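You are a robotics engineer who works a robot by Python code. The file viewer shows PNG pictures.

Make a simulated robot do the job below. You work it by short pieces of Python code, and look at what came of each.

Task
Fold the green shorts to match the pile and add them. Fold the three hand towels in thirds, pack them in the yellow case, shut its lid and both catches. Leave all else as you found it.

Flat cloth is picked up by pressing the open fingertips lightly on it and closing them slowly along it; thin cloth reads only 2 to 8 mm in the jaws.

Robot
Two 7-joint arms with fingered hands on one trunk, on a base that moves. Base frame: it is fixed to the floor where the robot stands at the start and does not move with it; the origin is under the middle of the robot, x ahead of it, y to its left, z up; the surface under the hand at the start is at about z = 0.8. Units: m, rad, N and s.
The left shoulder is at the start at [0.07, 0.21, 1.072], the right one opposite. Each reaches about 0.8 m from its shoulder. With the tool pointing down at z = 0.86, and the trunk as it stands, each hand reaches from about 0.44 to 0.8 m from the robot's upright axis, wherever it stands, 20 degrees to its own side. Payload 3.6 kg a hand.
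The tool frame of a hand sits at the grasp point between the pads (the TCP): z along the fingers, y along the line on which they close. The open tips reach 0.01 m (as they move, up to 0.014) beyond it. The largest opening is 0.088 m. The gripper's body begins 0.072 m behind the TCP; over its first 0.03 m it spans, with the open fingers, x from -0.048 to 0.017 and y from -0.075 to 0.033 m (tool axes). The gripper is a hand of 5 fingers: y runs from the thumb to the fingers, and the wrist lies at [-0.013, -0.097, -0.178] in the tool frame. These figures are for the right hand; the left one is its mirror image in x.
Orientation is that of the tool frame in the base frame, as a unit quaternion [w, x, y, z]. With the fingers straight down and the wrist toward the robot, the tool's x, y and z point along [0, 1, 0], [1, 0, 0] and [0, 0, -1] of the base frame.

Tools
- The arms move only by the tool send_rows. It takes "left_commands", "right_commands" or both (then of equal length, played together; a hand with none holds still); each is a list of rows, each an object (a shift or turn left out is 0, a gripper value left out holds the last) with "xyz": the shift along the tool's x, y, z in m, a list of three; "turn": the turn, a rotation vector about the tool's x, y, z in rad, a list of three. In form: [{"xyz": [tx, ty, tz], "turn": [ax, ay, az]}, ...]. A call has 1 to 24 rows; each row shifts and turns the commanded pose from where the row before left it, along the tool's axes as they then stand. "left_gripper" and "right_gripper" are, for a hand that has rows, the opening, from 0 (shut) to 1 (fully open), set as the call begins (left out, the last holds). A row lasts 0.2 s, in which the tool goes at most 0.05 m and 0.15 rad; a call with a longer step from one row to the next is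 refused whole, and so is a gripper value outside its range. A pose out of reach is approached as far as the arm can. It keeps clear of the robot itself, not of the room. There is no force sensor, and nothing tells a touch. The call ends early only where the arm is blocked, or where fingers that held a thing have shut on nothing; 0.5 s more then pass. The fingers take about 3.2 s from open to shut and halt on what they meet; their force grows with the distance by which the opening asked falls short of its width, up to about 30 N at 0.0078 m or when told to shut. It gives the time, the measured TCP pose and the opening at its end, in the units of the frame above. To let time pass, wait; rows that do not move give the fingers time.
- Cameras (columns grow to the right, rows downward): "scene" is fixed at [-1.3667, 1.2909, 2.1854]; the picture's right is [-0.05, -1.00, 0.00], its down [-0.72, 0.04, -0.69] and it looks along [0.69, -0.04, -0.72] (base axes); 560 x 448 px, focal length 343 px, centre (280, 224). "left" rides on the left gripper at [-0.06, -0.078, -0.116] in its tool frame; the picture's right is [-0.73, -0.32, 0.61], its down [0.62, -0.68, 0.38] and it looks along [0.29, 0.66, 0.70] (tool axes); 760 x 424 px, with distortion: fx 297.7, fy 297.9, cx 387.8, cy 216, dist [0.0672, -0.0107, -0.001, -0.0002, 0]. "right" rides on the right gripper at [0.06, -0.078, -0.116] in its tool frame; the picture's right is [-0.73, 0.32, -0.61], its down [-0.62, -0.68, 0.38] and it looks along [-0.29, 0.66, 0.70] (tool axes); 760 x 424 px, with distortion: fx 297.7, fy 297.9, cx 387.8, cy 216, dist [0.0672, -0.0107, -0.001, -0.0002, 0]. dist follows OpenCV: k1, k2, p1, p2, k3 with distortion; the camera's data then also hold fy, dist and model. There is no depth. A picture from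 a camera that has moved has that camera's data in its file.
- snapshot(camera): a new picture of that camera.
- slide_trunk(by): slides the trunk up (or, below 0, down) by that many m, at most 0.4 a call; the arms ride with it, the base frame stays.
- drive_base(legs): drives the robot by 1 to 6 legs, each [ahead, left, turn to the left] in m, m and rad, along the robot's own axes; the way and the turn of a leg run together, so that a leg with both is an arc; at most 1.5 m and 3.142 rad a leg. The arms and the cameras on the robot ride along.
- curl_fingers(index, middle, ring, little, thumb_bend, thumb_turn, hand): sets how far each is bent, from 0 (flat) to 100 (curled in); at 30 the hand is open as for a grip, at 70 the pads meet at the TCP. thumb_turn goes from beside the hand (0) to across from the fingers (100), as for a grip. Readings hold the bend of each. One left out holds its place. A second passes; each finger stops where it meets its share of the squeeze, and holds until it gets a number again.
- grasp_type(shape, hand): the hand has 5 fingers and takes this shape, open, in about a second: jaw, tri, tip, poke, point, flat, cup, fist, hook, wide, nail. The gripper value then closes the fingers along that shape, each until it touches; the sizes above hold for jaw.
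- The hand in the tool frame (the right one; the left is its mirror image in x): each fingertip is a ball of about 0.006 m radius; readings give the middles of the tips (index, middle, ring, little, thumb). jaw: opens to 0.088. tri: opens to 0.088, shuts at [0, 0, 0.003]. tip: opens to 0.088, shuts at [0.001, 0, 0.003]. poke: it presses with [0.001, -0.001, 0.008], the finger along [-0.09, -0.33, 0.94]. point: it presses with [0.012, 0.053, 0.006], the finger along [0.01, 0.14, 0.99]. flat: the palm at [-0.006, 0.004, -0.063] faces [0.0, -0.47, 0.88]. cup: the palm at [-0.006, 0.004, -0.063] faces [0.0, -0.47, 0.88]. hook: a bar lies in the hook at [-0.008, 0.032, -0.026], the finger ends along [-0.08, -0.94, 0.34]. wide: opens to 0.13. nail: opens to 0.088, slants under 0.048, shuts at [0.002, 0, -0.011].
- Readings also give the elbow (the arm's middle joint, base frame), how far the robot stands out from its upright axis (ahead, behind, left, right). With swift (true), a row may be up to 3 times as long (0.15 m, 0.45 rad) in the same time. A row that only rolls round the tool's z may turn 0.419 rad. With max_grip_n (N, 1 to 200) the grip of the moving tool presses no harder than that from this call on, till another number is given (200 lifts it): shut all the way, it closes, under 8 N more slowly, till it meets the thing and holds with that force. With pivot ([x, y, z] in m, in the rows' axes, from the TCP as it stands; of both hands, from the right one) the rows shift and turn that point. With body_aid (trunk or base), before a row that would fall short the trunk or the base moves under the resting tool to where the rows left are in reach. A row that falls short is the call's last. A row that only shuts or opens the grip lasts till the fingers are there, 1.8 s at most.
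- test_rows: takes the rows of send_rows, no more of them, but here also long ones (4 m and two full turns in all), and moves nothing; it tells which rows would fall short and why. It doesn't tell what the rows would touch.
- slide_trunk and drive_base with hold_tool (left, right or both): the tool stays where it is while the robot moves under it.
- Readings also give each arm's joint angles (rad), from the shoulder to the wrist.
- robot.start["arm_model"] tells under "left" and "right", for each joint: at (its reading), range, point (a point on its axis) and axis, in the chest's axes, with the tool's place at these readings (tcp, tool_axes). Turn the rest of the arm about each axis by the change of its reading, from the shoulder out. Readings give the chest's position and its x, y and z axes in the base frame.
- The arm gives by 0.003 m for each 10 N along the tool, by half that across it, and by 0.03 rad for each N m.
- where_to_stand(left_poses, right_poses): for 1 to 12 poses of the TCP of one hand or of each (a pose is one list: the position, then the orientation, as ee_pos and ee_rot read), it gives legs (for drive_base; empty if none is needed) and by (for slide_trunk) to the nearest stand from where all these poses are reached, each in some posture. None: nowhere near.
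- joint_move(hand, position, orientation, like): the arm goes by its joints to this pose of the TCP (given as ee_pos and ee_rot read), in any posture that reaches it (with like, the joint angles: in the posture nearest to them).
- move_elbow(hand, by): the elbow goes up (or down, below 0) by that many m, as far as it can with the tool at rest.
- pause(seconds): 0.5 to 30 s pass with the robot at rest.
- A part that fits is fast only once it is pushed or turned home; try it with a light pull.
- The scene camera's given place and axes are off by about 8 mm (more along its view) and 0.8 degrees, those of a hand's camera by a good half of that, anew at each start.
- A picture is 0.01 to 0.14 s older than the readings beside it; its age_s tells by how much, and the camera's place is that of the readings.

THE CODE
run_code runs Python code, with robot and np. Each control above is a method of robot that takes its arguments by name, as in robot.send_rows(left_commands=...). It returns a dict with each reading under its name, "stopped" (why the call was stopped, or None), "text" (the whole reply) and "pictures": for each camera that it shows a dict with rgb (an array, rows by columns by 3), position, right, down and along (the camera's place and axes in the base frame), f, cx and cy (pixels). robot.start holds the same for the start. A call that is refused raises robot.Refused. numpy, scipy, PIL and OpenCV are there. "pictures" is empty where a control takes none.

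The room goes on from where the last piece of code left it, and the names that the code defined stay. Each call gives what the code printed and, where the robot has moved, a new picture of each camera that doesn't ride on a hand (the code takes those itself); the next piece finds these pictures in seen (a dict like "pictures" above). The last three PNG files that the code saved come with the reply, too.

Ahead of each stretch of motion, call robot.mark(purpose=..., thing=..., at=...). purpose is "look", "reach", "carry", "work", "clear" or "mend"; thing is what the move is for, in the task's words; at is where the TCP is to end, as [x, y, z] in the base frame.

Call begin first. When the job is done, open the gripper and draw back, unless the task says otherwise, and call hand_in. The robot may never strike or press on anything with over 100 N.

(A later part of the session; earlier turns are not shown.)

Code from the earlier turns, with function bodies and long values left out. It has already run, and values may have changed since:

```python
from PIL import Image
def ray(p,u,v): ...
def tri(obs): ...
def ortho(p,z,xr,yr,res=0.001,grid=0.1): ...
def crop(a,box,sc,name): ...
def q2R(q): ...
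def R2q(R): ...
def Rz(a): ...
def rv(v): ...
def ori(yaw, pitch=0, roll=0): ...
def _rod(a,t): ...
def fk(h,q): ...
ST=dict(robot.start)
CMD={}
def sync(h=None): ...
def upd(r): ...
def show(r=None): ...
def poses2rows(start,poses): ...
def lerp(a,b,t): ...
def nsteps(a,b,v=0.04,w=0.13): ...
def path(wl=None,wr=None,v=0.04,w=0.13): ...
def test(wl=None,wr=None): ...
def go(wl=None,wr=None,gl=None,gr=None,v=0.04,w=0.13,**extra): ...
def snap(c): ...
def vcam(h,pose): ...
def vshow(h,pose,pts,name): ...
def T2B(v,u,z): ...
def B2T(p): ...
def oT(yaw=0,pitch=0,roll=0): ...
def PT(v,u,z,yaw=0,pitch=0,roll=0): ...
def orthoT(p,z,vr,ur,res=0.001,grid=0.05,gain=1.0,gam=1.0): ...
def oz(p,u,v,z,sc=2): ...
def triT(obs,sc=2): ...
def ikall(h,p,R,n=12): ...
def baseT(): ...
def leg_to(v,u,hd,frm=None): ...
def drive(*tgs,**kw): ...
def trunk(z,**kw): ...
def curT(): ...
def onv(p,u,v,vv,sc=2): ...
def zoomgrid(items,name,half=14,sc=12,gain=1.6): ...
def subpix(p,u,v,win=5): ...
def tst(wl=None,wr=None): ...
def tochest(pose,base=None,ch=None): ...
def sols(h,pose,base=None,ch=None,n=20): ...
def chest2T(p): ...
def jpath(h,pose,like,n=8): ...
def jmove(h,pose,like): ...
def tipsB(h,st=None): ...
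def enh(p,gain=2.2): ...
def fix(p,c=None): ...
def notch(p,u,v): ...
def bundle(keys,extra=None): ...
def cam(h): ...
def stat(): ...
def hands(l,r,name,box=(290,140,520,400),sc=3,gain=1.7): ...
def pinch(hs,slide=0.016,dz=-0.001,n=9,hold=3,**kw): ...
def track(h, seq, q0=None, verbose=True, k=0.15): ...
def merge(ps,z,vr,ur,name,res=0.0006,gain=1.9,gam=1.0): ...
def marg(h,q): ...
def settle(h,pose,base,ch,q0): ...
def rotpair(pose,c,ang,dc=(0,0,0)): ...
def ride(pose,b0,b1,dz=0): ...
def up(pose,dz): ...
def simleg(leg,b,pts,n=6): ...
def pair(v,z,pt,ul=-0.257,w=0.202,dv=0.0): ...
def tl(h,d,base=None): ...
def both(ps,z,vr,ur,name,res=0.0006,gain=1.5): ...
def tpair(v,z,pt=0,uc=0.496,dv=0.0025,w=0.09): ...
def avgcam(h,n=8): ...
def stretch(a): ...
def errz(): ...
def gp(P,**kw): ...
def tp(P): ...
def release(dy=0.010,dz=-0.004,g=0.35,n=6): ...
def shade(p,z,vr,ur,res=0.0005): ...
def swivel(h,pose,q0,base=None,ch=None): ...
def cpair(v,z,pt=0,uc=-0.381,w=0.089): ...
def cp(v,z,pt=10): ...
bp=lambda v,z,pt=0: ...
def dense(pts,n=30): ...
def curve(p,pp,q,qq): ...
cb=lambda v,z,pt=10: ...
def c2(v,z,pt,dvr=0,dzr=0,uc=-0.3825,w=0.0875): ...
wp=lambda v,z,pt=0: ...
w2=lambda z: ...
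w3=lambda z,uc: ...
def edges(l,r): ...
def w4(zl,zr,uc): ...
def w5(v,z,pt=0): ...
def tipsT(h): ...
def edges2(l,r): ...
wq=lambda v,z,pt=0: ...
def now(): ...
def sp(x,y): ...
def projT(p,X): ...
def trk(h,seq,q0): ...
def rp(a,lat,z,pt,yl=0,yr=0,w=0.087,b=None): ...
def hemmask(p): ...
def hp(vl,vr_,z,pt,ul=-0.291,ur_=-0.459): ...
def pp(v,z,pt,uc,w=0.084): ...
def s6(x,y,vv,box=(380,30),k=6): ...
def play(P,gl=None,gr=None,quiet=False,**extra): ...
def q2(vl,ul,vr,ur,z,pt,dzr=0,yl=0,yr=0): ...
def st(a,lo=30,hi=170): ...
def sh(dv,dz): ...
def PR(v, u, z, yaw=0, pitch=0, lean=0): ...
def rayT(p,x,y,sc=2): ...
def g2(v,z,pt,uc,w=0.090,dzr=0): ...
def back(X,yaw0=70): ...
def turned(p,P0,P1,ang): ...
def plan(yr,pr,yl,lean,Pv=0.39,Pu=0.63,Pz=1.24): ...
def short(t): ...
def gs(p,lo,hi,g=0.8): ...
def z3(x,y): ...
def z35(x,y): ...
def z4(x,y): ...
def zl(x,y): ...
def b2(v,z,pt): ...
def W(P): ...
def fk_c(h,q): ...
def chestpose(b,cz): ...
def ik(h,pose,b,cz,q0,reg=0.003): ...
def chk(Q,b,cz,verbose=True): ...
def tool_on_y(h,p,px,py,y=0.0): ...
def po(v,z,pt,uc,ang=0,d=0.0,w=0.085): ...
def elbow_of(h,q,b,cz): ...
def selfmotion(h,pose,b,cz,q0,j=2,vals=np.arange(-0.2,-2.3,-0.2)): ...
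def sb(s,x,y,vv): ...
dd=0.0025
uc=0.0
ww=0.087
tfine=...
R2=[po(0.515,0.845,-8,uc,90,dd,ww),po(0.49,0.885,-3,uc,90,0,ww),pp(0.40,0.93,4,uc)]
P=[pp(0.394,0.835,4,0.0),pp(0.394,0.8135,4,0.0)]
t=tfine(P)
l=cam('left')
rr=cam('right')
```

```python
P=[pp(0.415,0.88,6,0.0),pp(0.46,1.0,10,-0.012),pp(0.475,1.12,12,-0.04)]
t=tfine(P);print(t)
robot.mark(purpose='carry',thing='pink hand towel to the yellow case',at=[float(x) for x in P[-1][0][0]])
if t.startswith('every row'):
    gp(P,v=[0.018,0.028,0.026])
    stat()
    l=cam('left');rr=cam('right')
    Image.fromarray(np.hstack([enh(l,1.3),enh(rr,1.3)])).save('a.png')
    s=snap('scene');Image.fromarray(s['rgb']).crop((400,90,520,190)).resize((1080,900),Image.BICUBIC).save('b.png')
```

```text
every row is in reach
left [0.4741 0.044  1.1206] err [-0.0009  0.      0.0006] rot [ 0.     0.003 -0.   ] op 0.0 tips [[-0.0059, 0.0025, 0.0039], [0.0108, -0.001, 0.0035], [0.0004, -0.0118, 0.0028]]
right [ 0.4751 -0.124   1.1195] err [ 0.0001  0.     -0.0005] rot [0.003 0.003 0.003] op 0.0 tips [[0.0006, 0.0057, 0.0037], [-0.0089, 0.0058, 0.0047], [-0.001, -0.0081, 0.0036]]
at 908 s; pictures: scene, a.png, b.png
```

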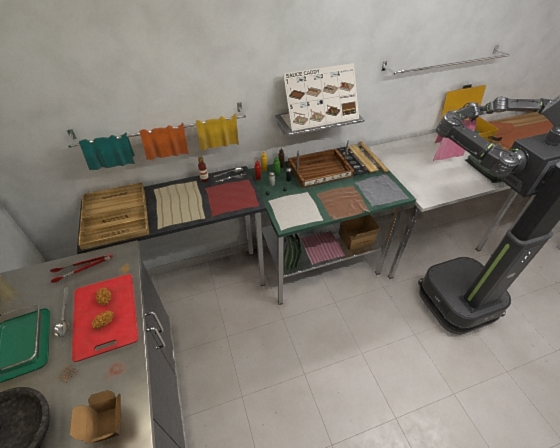

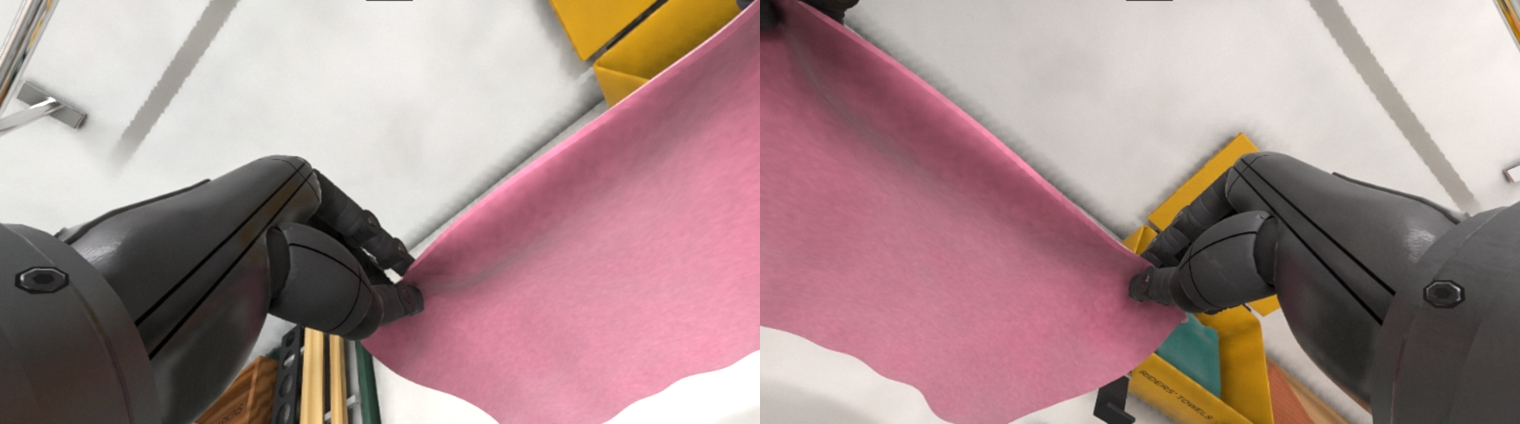

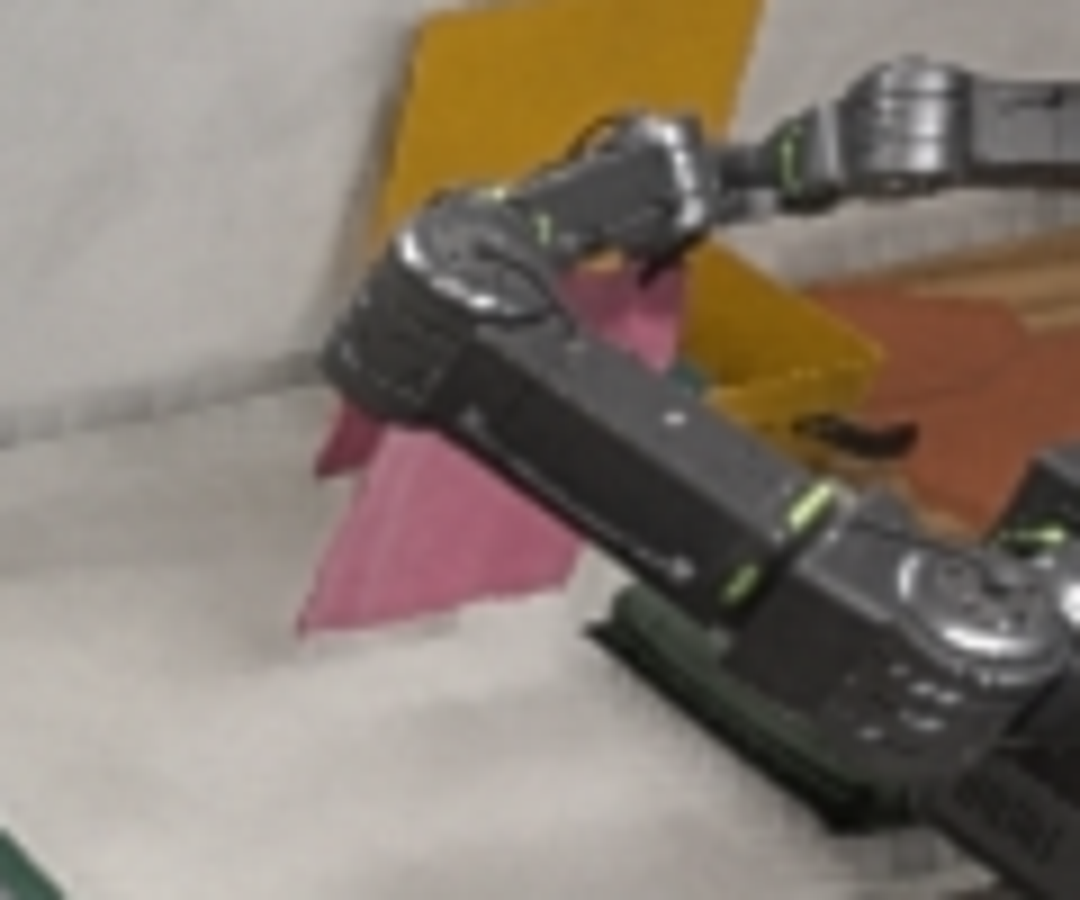

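```python
for vv in (0.44,0.45,0.46,0.47,0.48):
    print(vv,'longL',sb(s,400+298/9,90+636/9,vv),'longR',sb(s,400+566/9,90+586/9,vv),'short',sb(s,400+314/9,90+477/9,vv))
P=[rp(0.575,-0.10,1.19,30,w=0.084),rp(0.555,-0.165,1.205,37,w=0.084)]
t=tfine(P);print(t)
UCC=-0.378
robot.mark(purpose='carry',thing='pink hand towel into the yellow case',at=[float(x) for x in pp(0.735,1.115,10,UCC)[0][0]])
if t.startswith('every row'):
    gp(P,v=0.025)
    drive((0.09,-0.213,0))
    stat()
    Q=[pp(0.70,1.19,30,UCC),pp(0.73,1.15,19,UCC),pp(0.735,1.118,9,UCC)]
    t=tfine(Q);print(t)
    if t.startswith('every row'):
        gp(Q,v=[0.02,0.018,0.012])
        stat()
        l=avgcam('left',2);rr=avgcam('right',2)
        Image.fromarray(np.hstack([enh(l,1.5),enh(rr,1.5)])).save('a.png')
        both([l,rr],0.87,(0.60,0.82),(-0.56,-0.20),'b.png',res=0.0005,gain=1.6)
print(np.round(ST['left_joint angles'],2),np.round(ST['right_joint angles'],2))
```

```text
0.44 longL [0.44  0.066 0.879] longR [ 0.44  -0.169  0.87 ] short [0.44  0.106 1.02 ]
0.45 longL [0.45  0.055 0.87 ] longR [ 0.45  -0.181  0.86 ] short [0.45  0.096 1.011]
0.46 longL [0.46  0.044 0.86 ] longR [ 0.46  -0.194  0.851] short [0.46  0.086 1.003]
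0.47 longL [0.47  0.034 0.851] longR [ 0.47  -0.206  0.841] short [0.47  0.075 0.995]
0.48 longL [0.48  0.023 0.842] longR [ 0.48  -0.218  0.832] short [0.48  0.065 0.986]
every row is in reach
legs [[ 0.23  -0.215 -0.004]] now [ 0.0919 -0.2163 -0.2593] None
left [ 0.6436 -0.2981  1.2053] err [0. 0. 0.] rot [0. 0. 0.] op 0.0 tips [[-0.0059, 0.0025, 0.0039], [0.0116, -0.0007, 0.0038], [-0.0002, -0.0111, 0.0029]]
right [ 0.6445 -0.4656  1.2058] err [0. 0. 0.] rot [0. 0. 0.] op 0.0 tips [[0.0006, 0.0057, 0.0037], [-0.0089, 0.0058, 0.0047], [-0.0006, -0.0078, 0.0035]]
every row is in reach
left [ 0.7346 -0.2954  1.1181] err [-0.0004 -0.0014  0.0001] rot [-0.002 -0.007  0.001] op 0.0 tips [[-0.0059, 0.0025, 0.0039], [0.0096, -0.001, 0.0046], [-0.0004, -0.0121, 0.0031]]
right [ 0.7348 -0.4628  1.1176] err [-0.0002 -0.0008 -0.0004] rot [ 0.001 -0.     0.003] op 0.0 tips [[0.0016, 0.0052, 0.0041], [-0.0089, 0.0058, 0.0047], [-0.0013, -0.0079, 0.004]]
[ 1.92 -0.01 -1.98  1.22  1.23 -1.06  1.41] [ 1.78  0.89 -1.74  1.64  1.09 -1.    0.93]
at 919 s; pictures: scene, a.png, b.png
```

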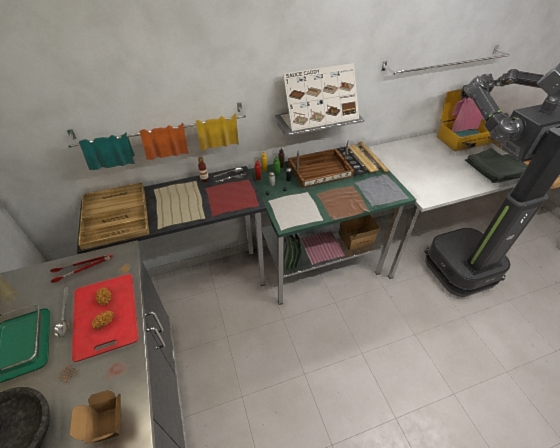

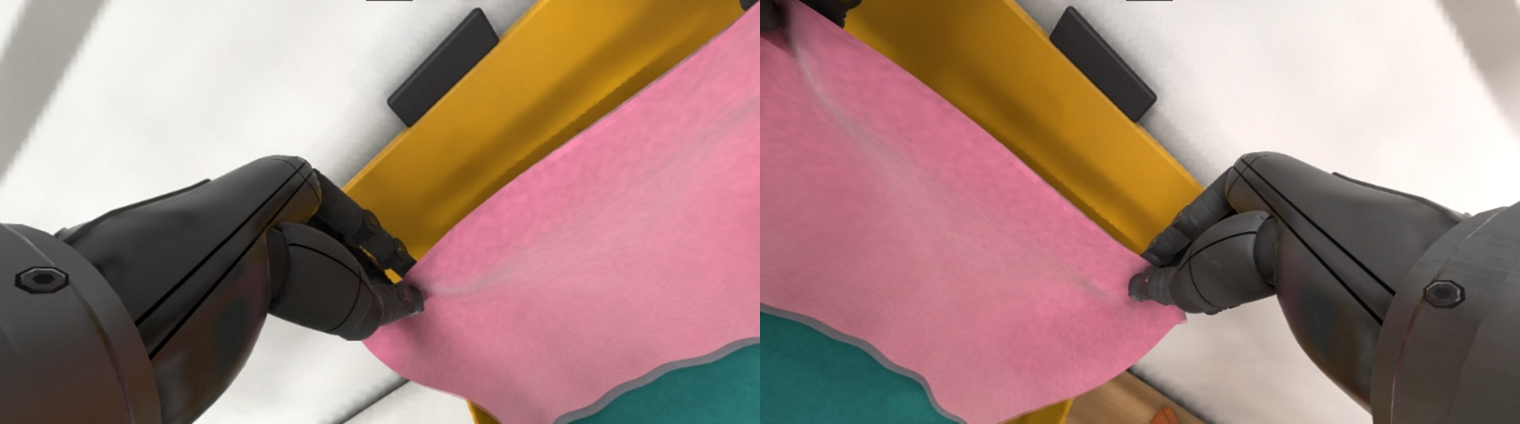

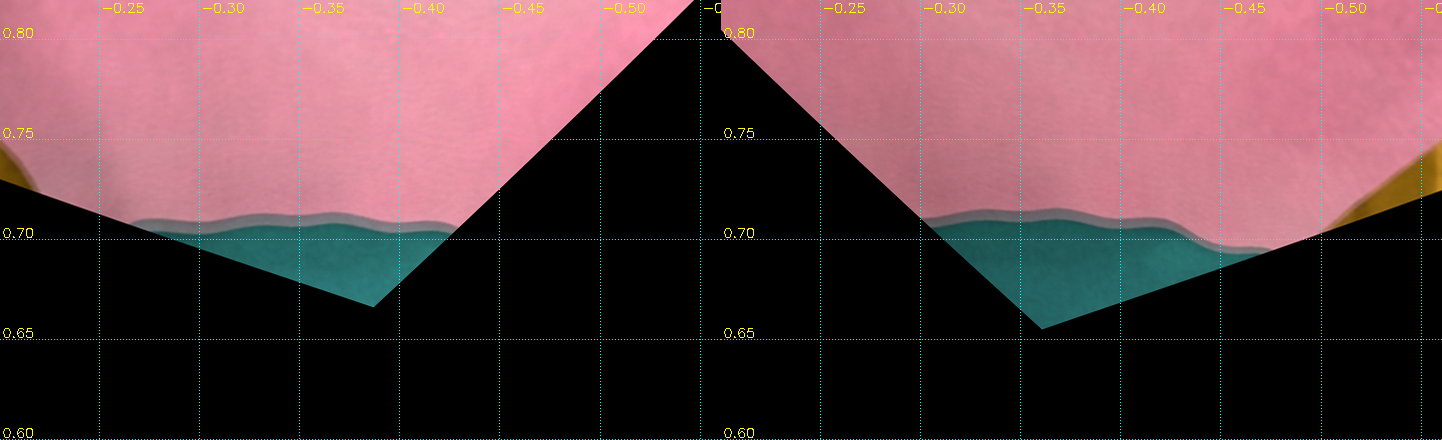

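```python
l=cam('left');rr=cam('right')
Image.fromarray(np.hstack([enh(l,1.5),enh(rr,1.5)])).save('a.png')
both([l,rr],0.87,(0.60,0.82),(-0.56,-0.20),'b.png',res=0.0005,gain=1.6)
l2=cam('left');r2=cam('right')
both([l2,r2],0.87,(0.60,0.82),(-0.56,-0.20),'c.png',res=0.0005,gain=1.6)
```

```text
at 919 s; pictures: a.png, b.png, c.png
```

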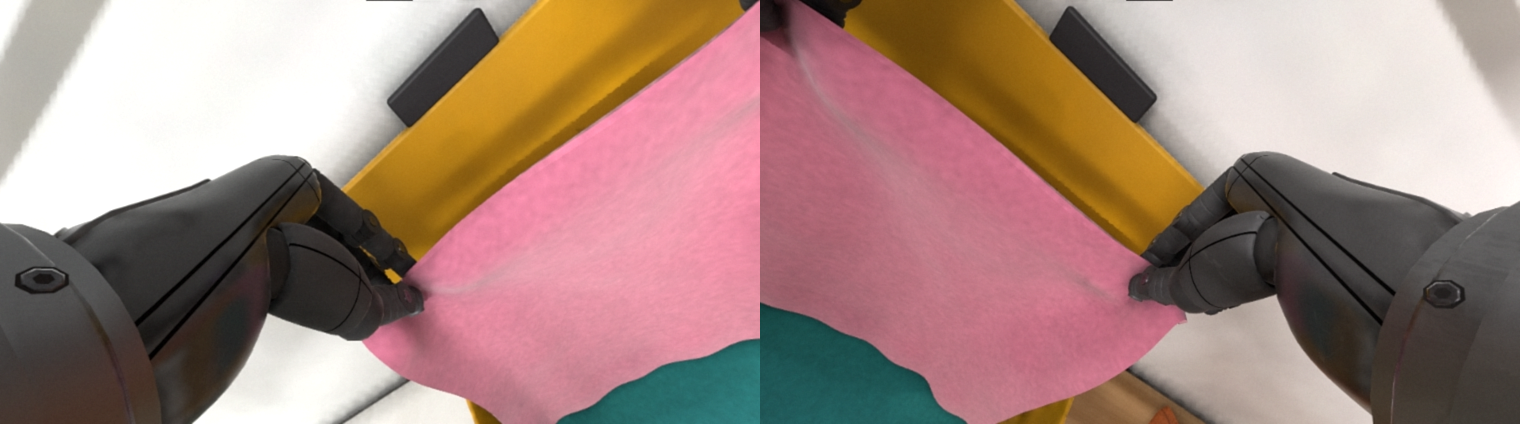

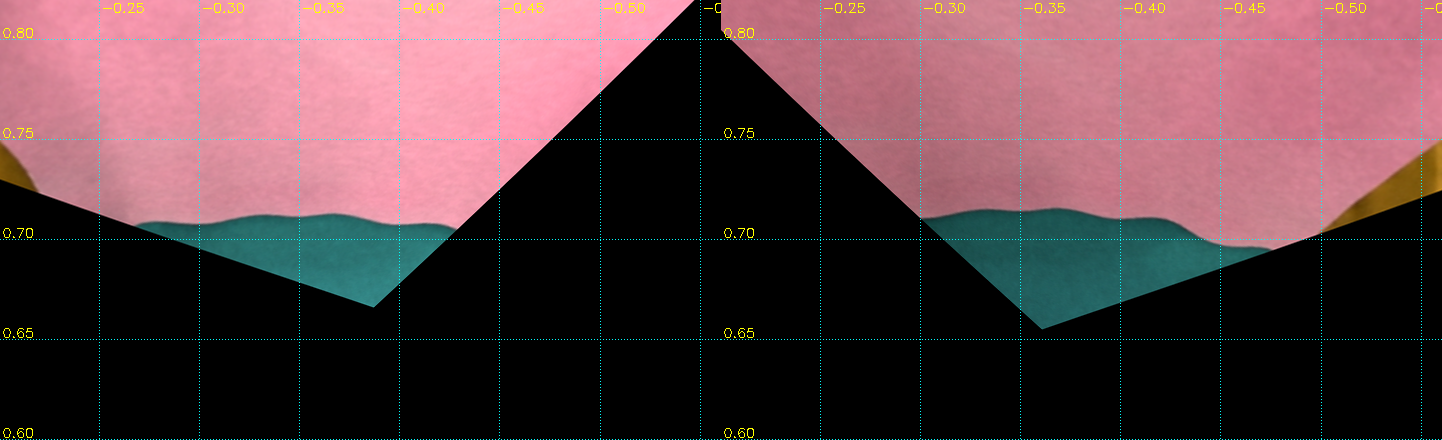

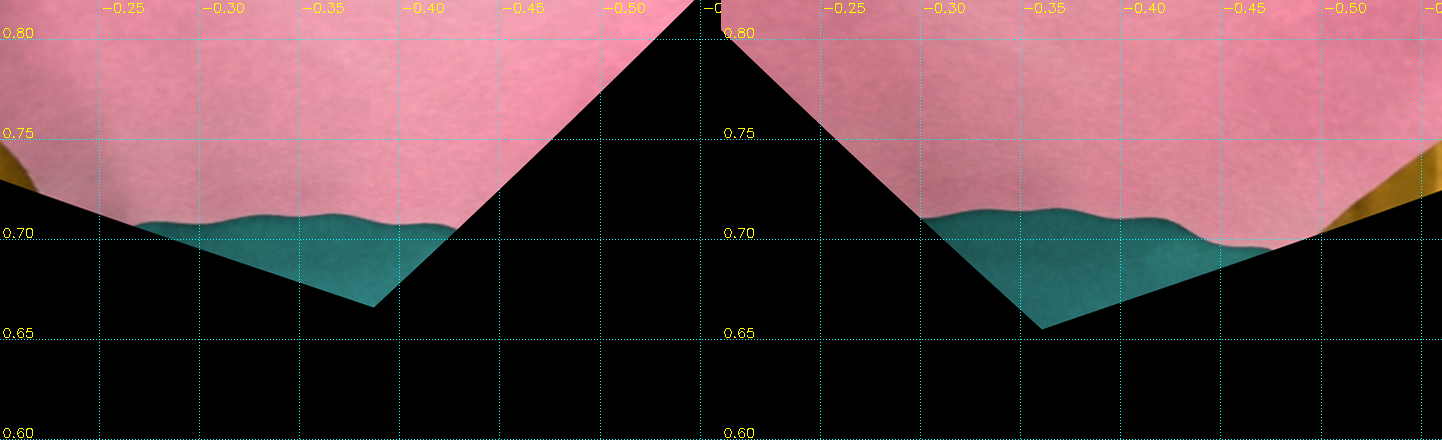

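```python
robot.mark(purpose='work',thing='pink hand towel, fold in thirds in the case',at=[float(x) for x in pp(0.724,0.884,3,-0.378)[0][0]])
Q=[pp(0.758,1.113,14,-0.388),pp(0.758,1.096,14,-0.388),pp(0.72,1.074,12,-0.387),pp(0.66,1.027,10,-0.384),pp(0.596,0.979,8,-0.381)]
t=tfine(Q);print(t)
if t.startswith('every row'):
    gp(Q,v=[0.006,0.004,0.011,0.016,0.014])
    stat()
    l=cam('left');rr=cam('right')
    Image.fromarray(np.hstack([enh(l,1.5),enh(rr,1.5)])).save('a.png')
    both([l,rr],0.855,(0.55,0.82),(-0.56,-0.20),'b.png',res=0.0005,gain=1.6)
```

```text
every row is in reach
left [ 0.5972 -0.2966  0.9787] err [ 0.0012  0.0004 -0.0003] rot [-0.004  0.003  0.001] op 0.0 tips [[-0.0064, 0.0031, 0.0043], [0.0101, -0.002, 0.0041], [-0.0004, -0.0121, 0.0031]]
right [ 0.5971 -0.4642  0.9786] err [ 0.0011  0.0008 -0.0004] rot [-0.001  0.004  0.001] op 0.0 tips [[0.0016, 0.0052, 0.0041], [-0.0092, 0.006, 0.0031], [-0.0013, -0.0079, 0.004]]
at 926 s; pictures: scene, a.png, b.png
```

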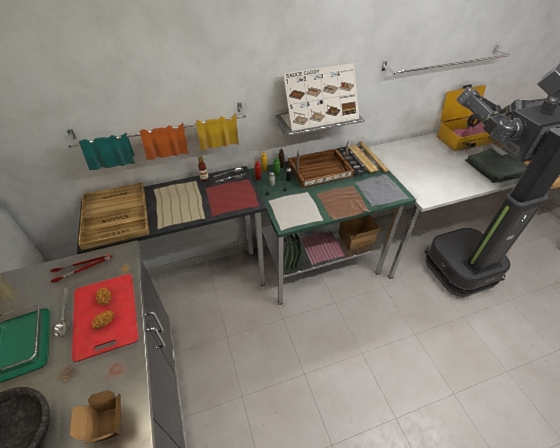

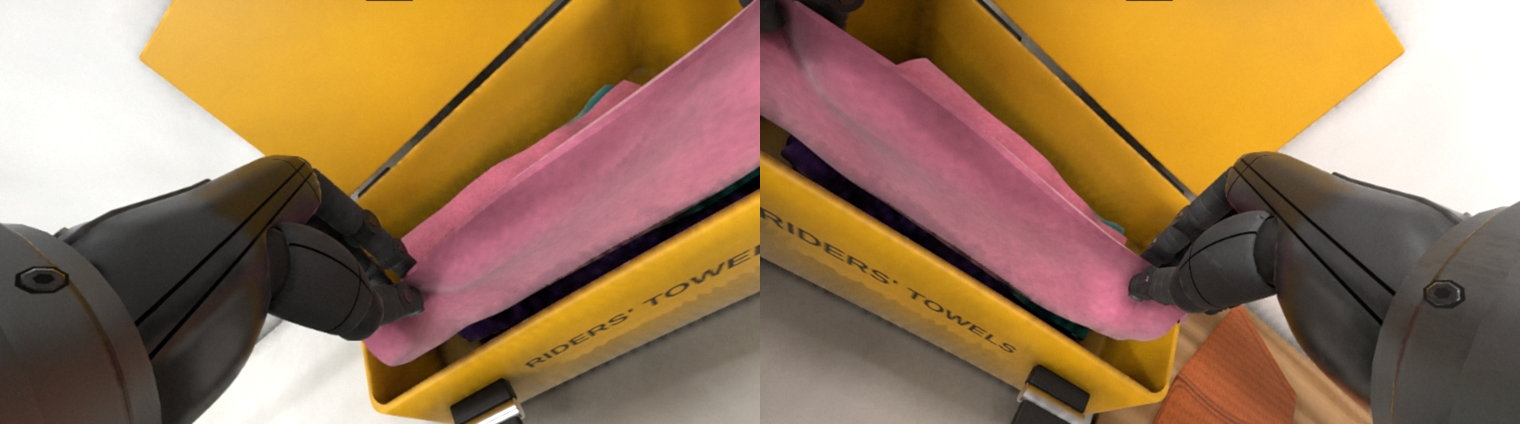

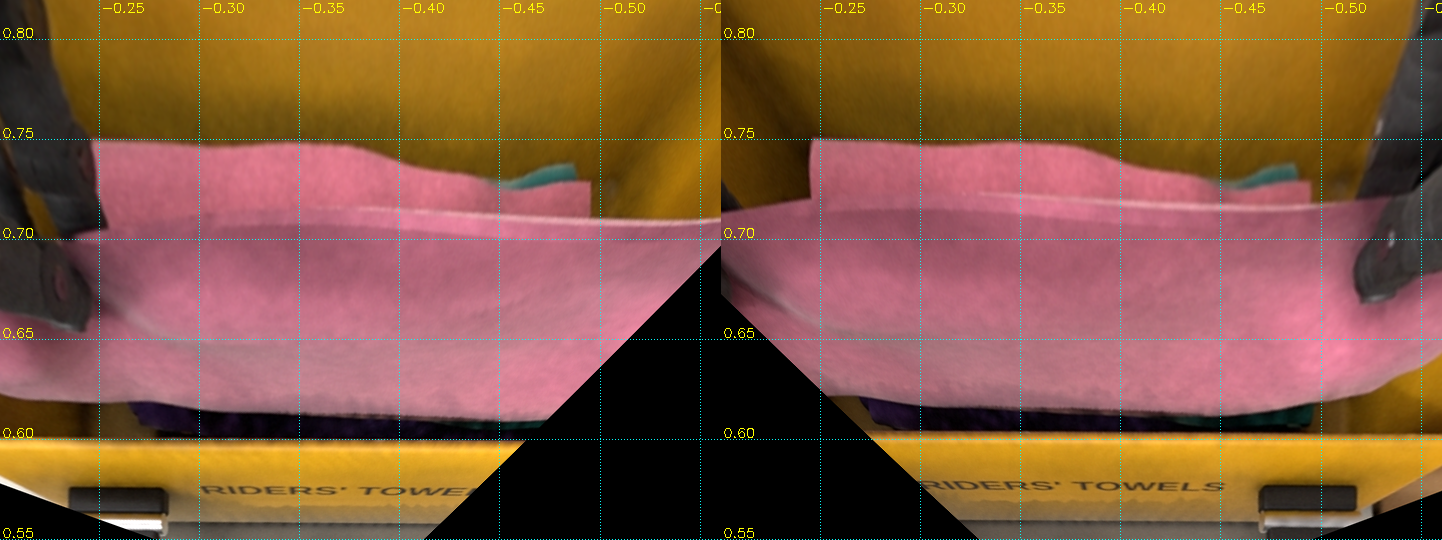

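```python
UCC=-0.378
Q=[pp(0.622,0.972,7,-0.38),pp(0.678,0.941,5,UCC),pp(0.711,0.908,3,UCC),pp(0.726,0.885,3,UCC)]
t=tfine(Q);print(t)
if t.startswith('every row'):
    gp(Q,v=[0.012,0.015,0.014,0.01])
    stat()
    l=cam('left');rr=cam('right')
    Image.fromarray(np.hstack([enh(l,1.5),enh(rr,1.5)])).save('a.png')
    both([l,rr],0.868,(0.55,0.82),(-0.56,-0.20),'b.png',res=0.0005,gain=1.6)
```

```text
every row is in reach
left [ 0.7283 -0.2938  0.8849] err [ 0.0023  0.0002 -0.0001] rot [ 0.    -0.006 -0.001] op 0.0 tips [[-0.0059, 0.002, 0.0034], [0.0101, -0.002, 0.0041], [-0.0004, -0.0121, 0.0031]]
right [ 0.7271 -0.4614  0.8842] err [ 0.0011  0.0006 -0.0008] rot [-0.002  0.001  0.002] op 0.0 tips [[0.0016, 0.0052, 0.0041], [-0.0092, 0.006, 0.0031], [-0.0013, -0.0079, 0.004]]
at 930 s; pictures: scene, a.png, b.png
```

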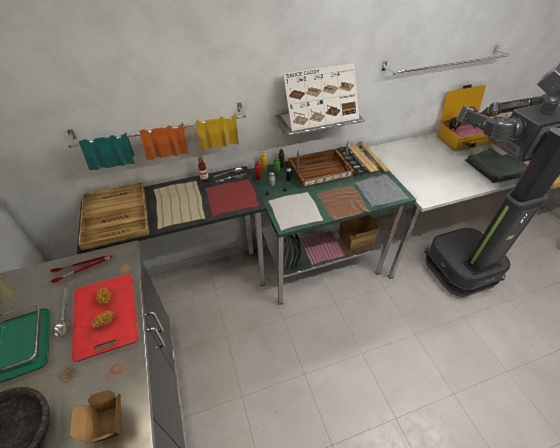

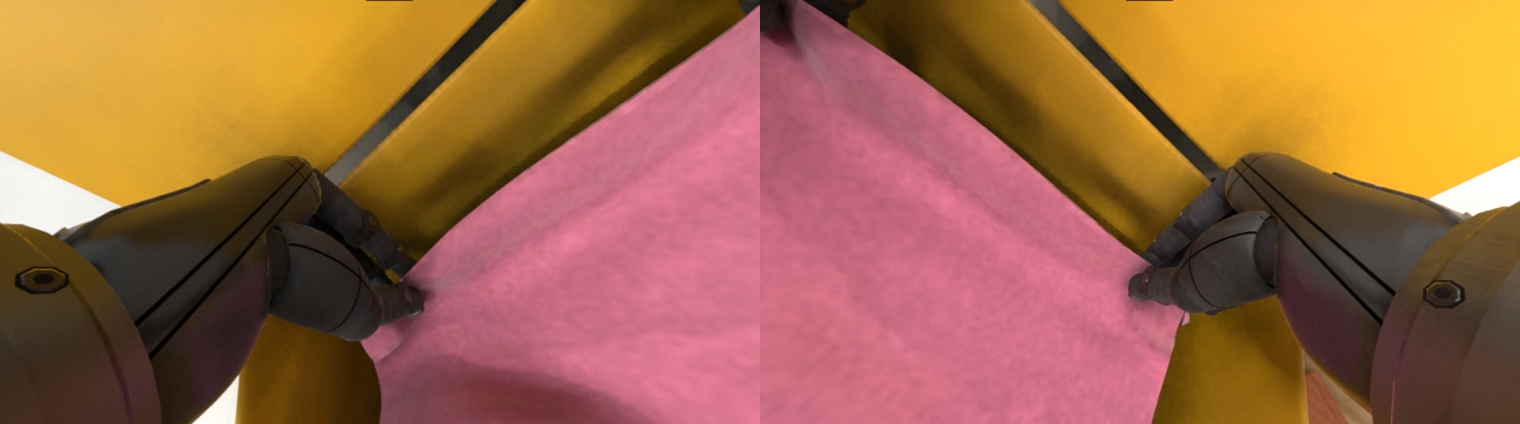

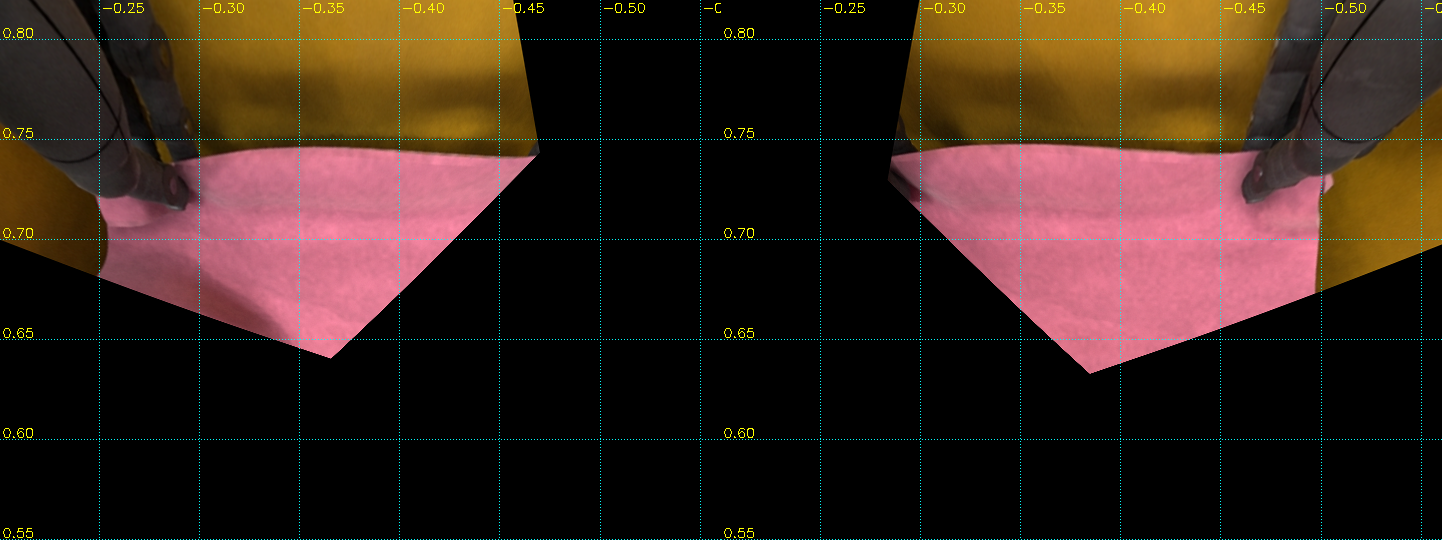

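```python
robot.mark(purpose='clear',thing='pink hand towel',at=[float(x) for x in pp(0.645,1.03,6,UCC)[0][0]])
Q0=[pp(0.729,0.889,4,UCC)]
Q=[pp(0.729,0.925,5,UCC),pp(0.645,1.03,7,UCC)]
t=tfine(Q0+Q);print(t)
if t.startswith('every row'):
    gp(Q0,v=0.0008,gl=0.3,gr=0.3)
    l0=cam('left');r0=cam('right')
    gp(Q,v=[0.015,0.03])
    l=avgcam('left',2);rr=avgcam('right',2)
    Image.fromarray(np.vstack([np.hstack([enh(l0,1.5),enh(r0,1.5)]),np.hstack([enh(l,1.5),enh(rr,1.5)])])).save('a.png')
    both([l,rr],0.868,(0.55,0.82),(-0.56,-0.20),'b.png',res=0.0005,gain=1.6)
print(np.round(ST['left_joint angles'],2),np.round(ST['right_joint angles'],2))
```

```text
every row is in reach
[ 1.66  0.12 -1.81  1.61  0.86 -1.34  1.66] [ 1.67  1.08 -1.84  2.01  0.82 -1.    1.2 ]
at 934 s; pictures: scene, a.png, b.png
```

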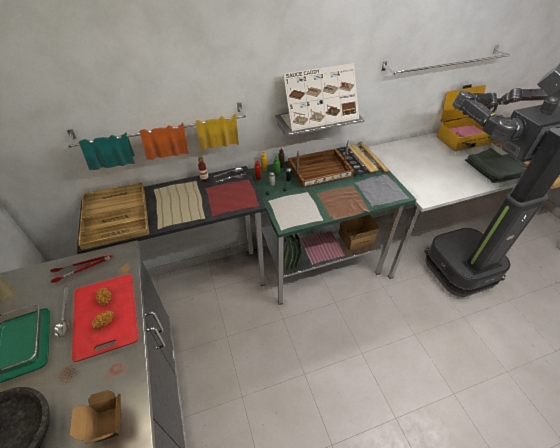

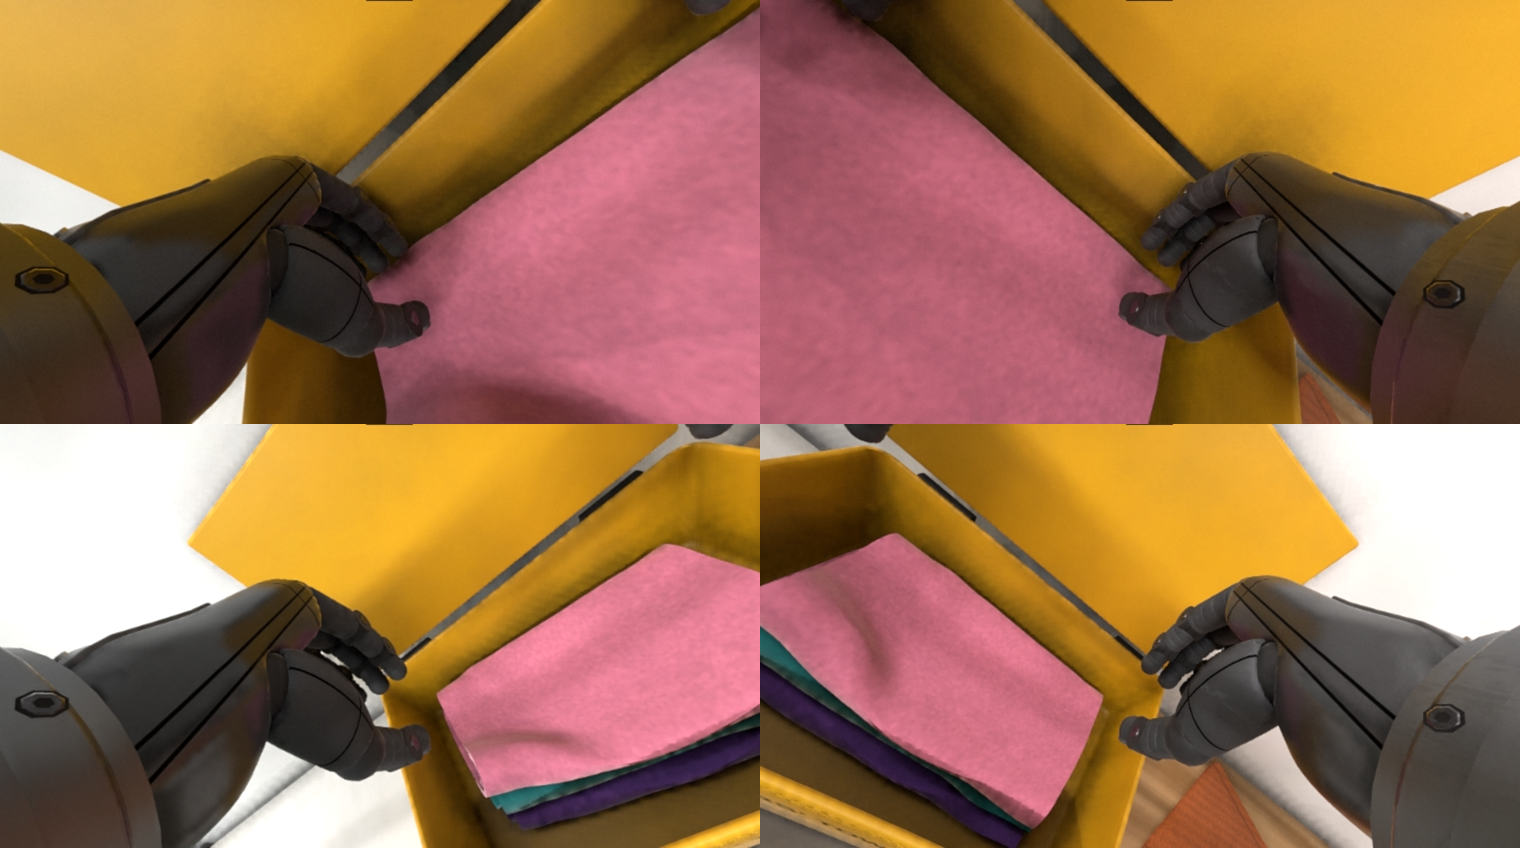

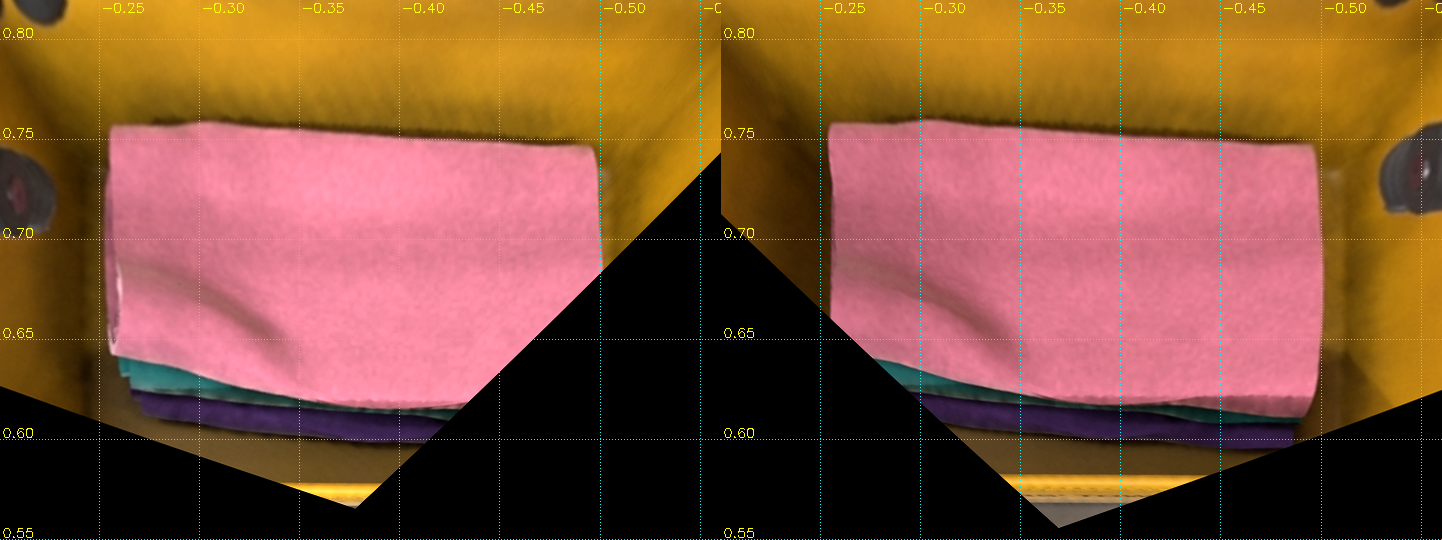

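```python
l=avgcam('left',5);rr=avgcam('right',5)
A=Image.fromarray(enh(l,1.6)).crop((420,250,600,424)).resize((900,870),Image.BICUBIC)
B=Image.fromarray(enh(rr,1.6)).crop((0,90,180,264)).resize((900,870),Image.BICUBIC)
Image.fromarray(np.hstack([np.array(A),np.array(B)])).save('a.png')
ss=np.mean([snap('scene')['rgb'].astype(float) for _ in range(5)],0).astype(np.uint8)
Image.fromarray(ss).crop((430,80,510,160)).resize((960,960),Image.BICUBIC).save('b.png')
```

```text
at 934 s; pictures: a.png, b.png
```

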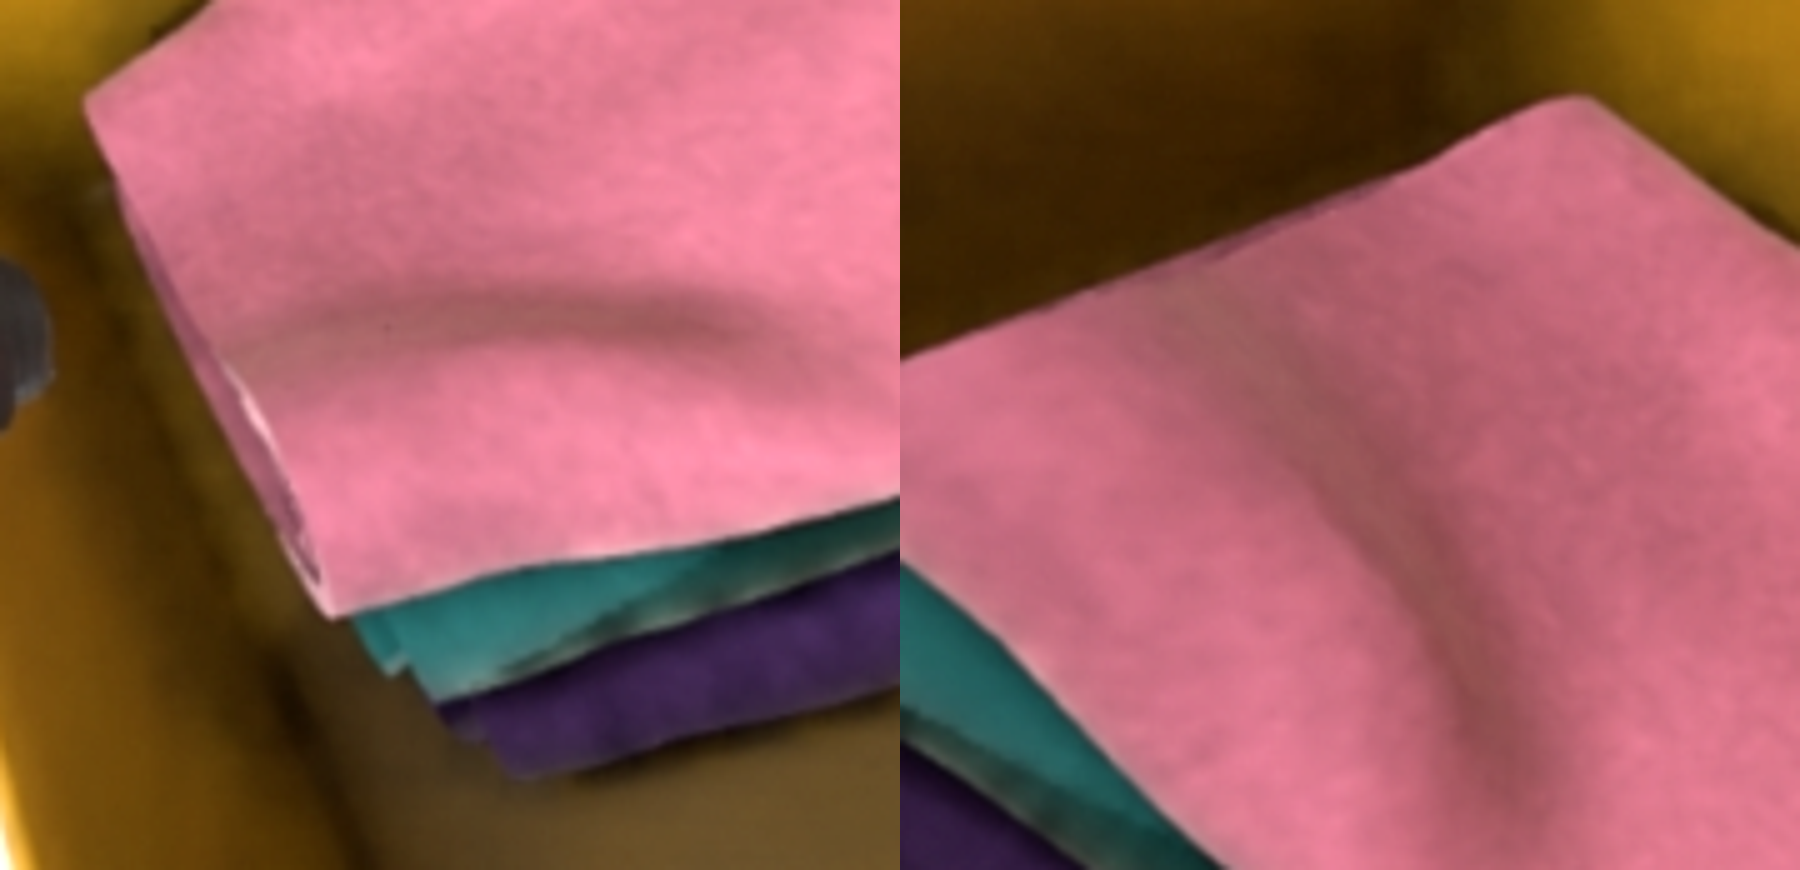

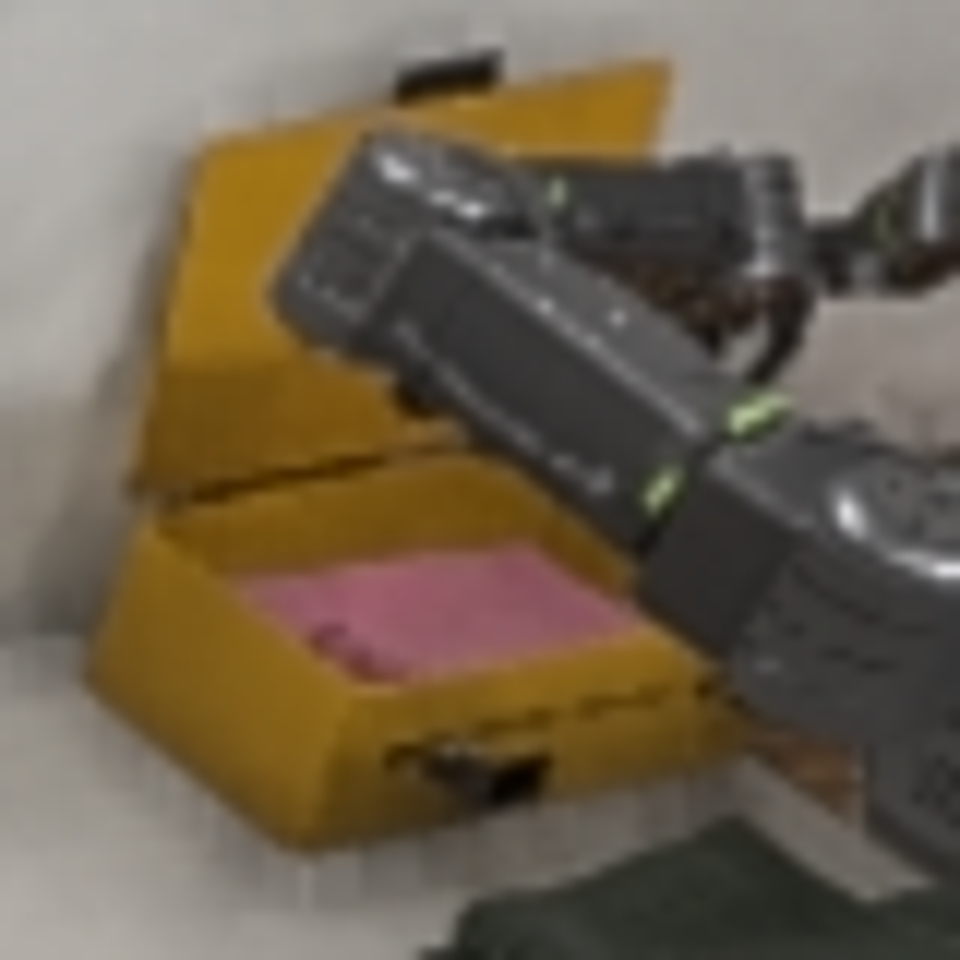

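```python
WL=[PT(0.658,-0.292,0.915,0,3),PT(0.655,-0.292,0.895,0,2),PT(0.642,-0.292,0.873,0,2)]
WL2=[PT(0.638,-0.292,0.90,0,3),PT(0.62,-0.27,1.02,0,10)]
t=short(tst(WL+WL2,None));print(t)
robot.mark(purpose='work',thing='pink hand towel, pat its fold flat',at=[float(x) for x in WL[-1][0]])
if t.startswith('every row'):
    go(WL,None,v=[0.035,0.012,0.006],quiet=True)
    stat()
    l0=cam('left');r0=cam('right')
    robot.mark(purpose='clear',thing='pink hand towel',at=[float(x) for x in WL2[-1][0]])
    go(WL2,None,v=[0.014,0.035],quiet=True)
    l=avgcam('left',2);rr=avgcam('right',2)
    Image.fromarray(np.vstack([np.hstack([enh(l0,1.5),enh(r0,1.5)]),np.hstack([enh(l,1.5),enh(rr,1.5)])])).save('a.png')
    both([l,rr],0.868,(0.55,0.82),(-0.56,-0.20),'b.png',res=0.0005,gain=1.6)
```

```text
every row is in reach
left [ 0.6439 -0.2921  0.873 ] err [ 0.0019 -0.0001  0.    ] rot [-0.004 -0.001 -0.   ] op 0.0256 tips [[-0.0055, 0.0198, 0.0034], [0.0093, 0.0189, 0.0037], [0.0006, -0.0199, 0.0029]]
right [ 0.6462 -0.4612  1.0291] err [ 0.0012  0.0008 -0.0009] rot [ 0.002  0.001 -0.004] op 0.0269 tips [[0.005, 0.0195, 0.0031], [-0.0099, 0.0191, 0.0032], [-0.0004, -0.02, 0.0019]]
at 939 s; pictures: scene, a.png, b.png
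```

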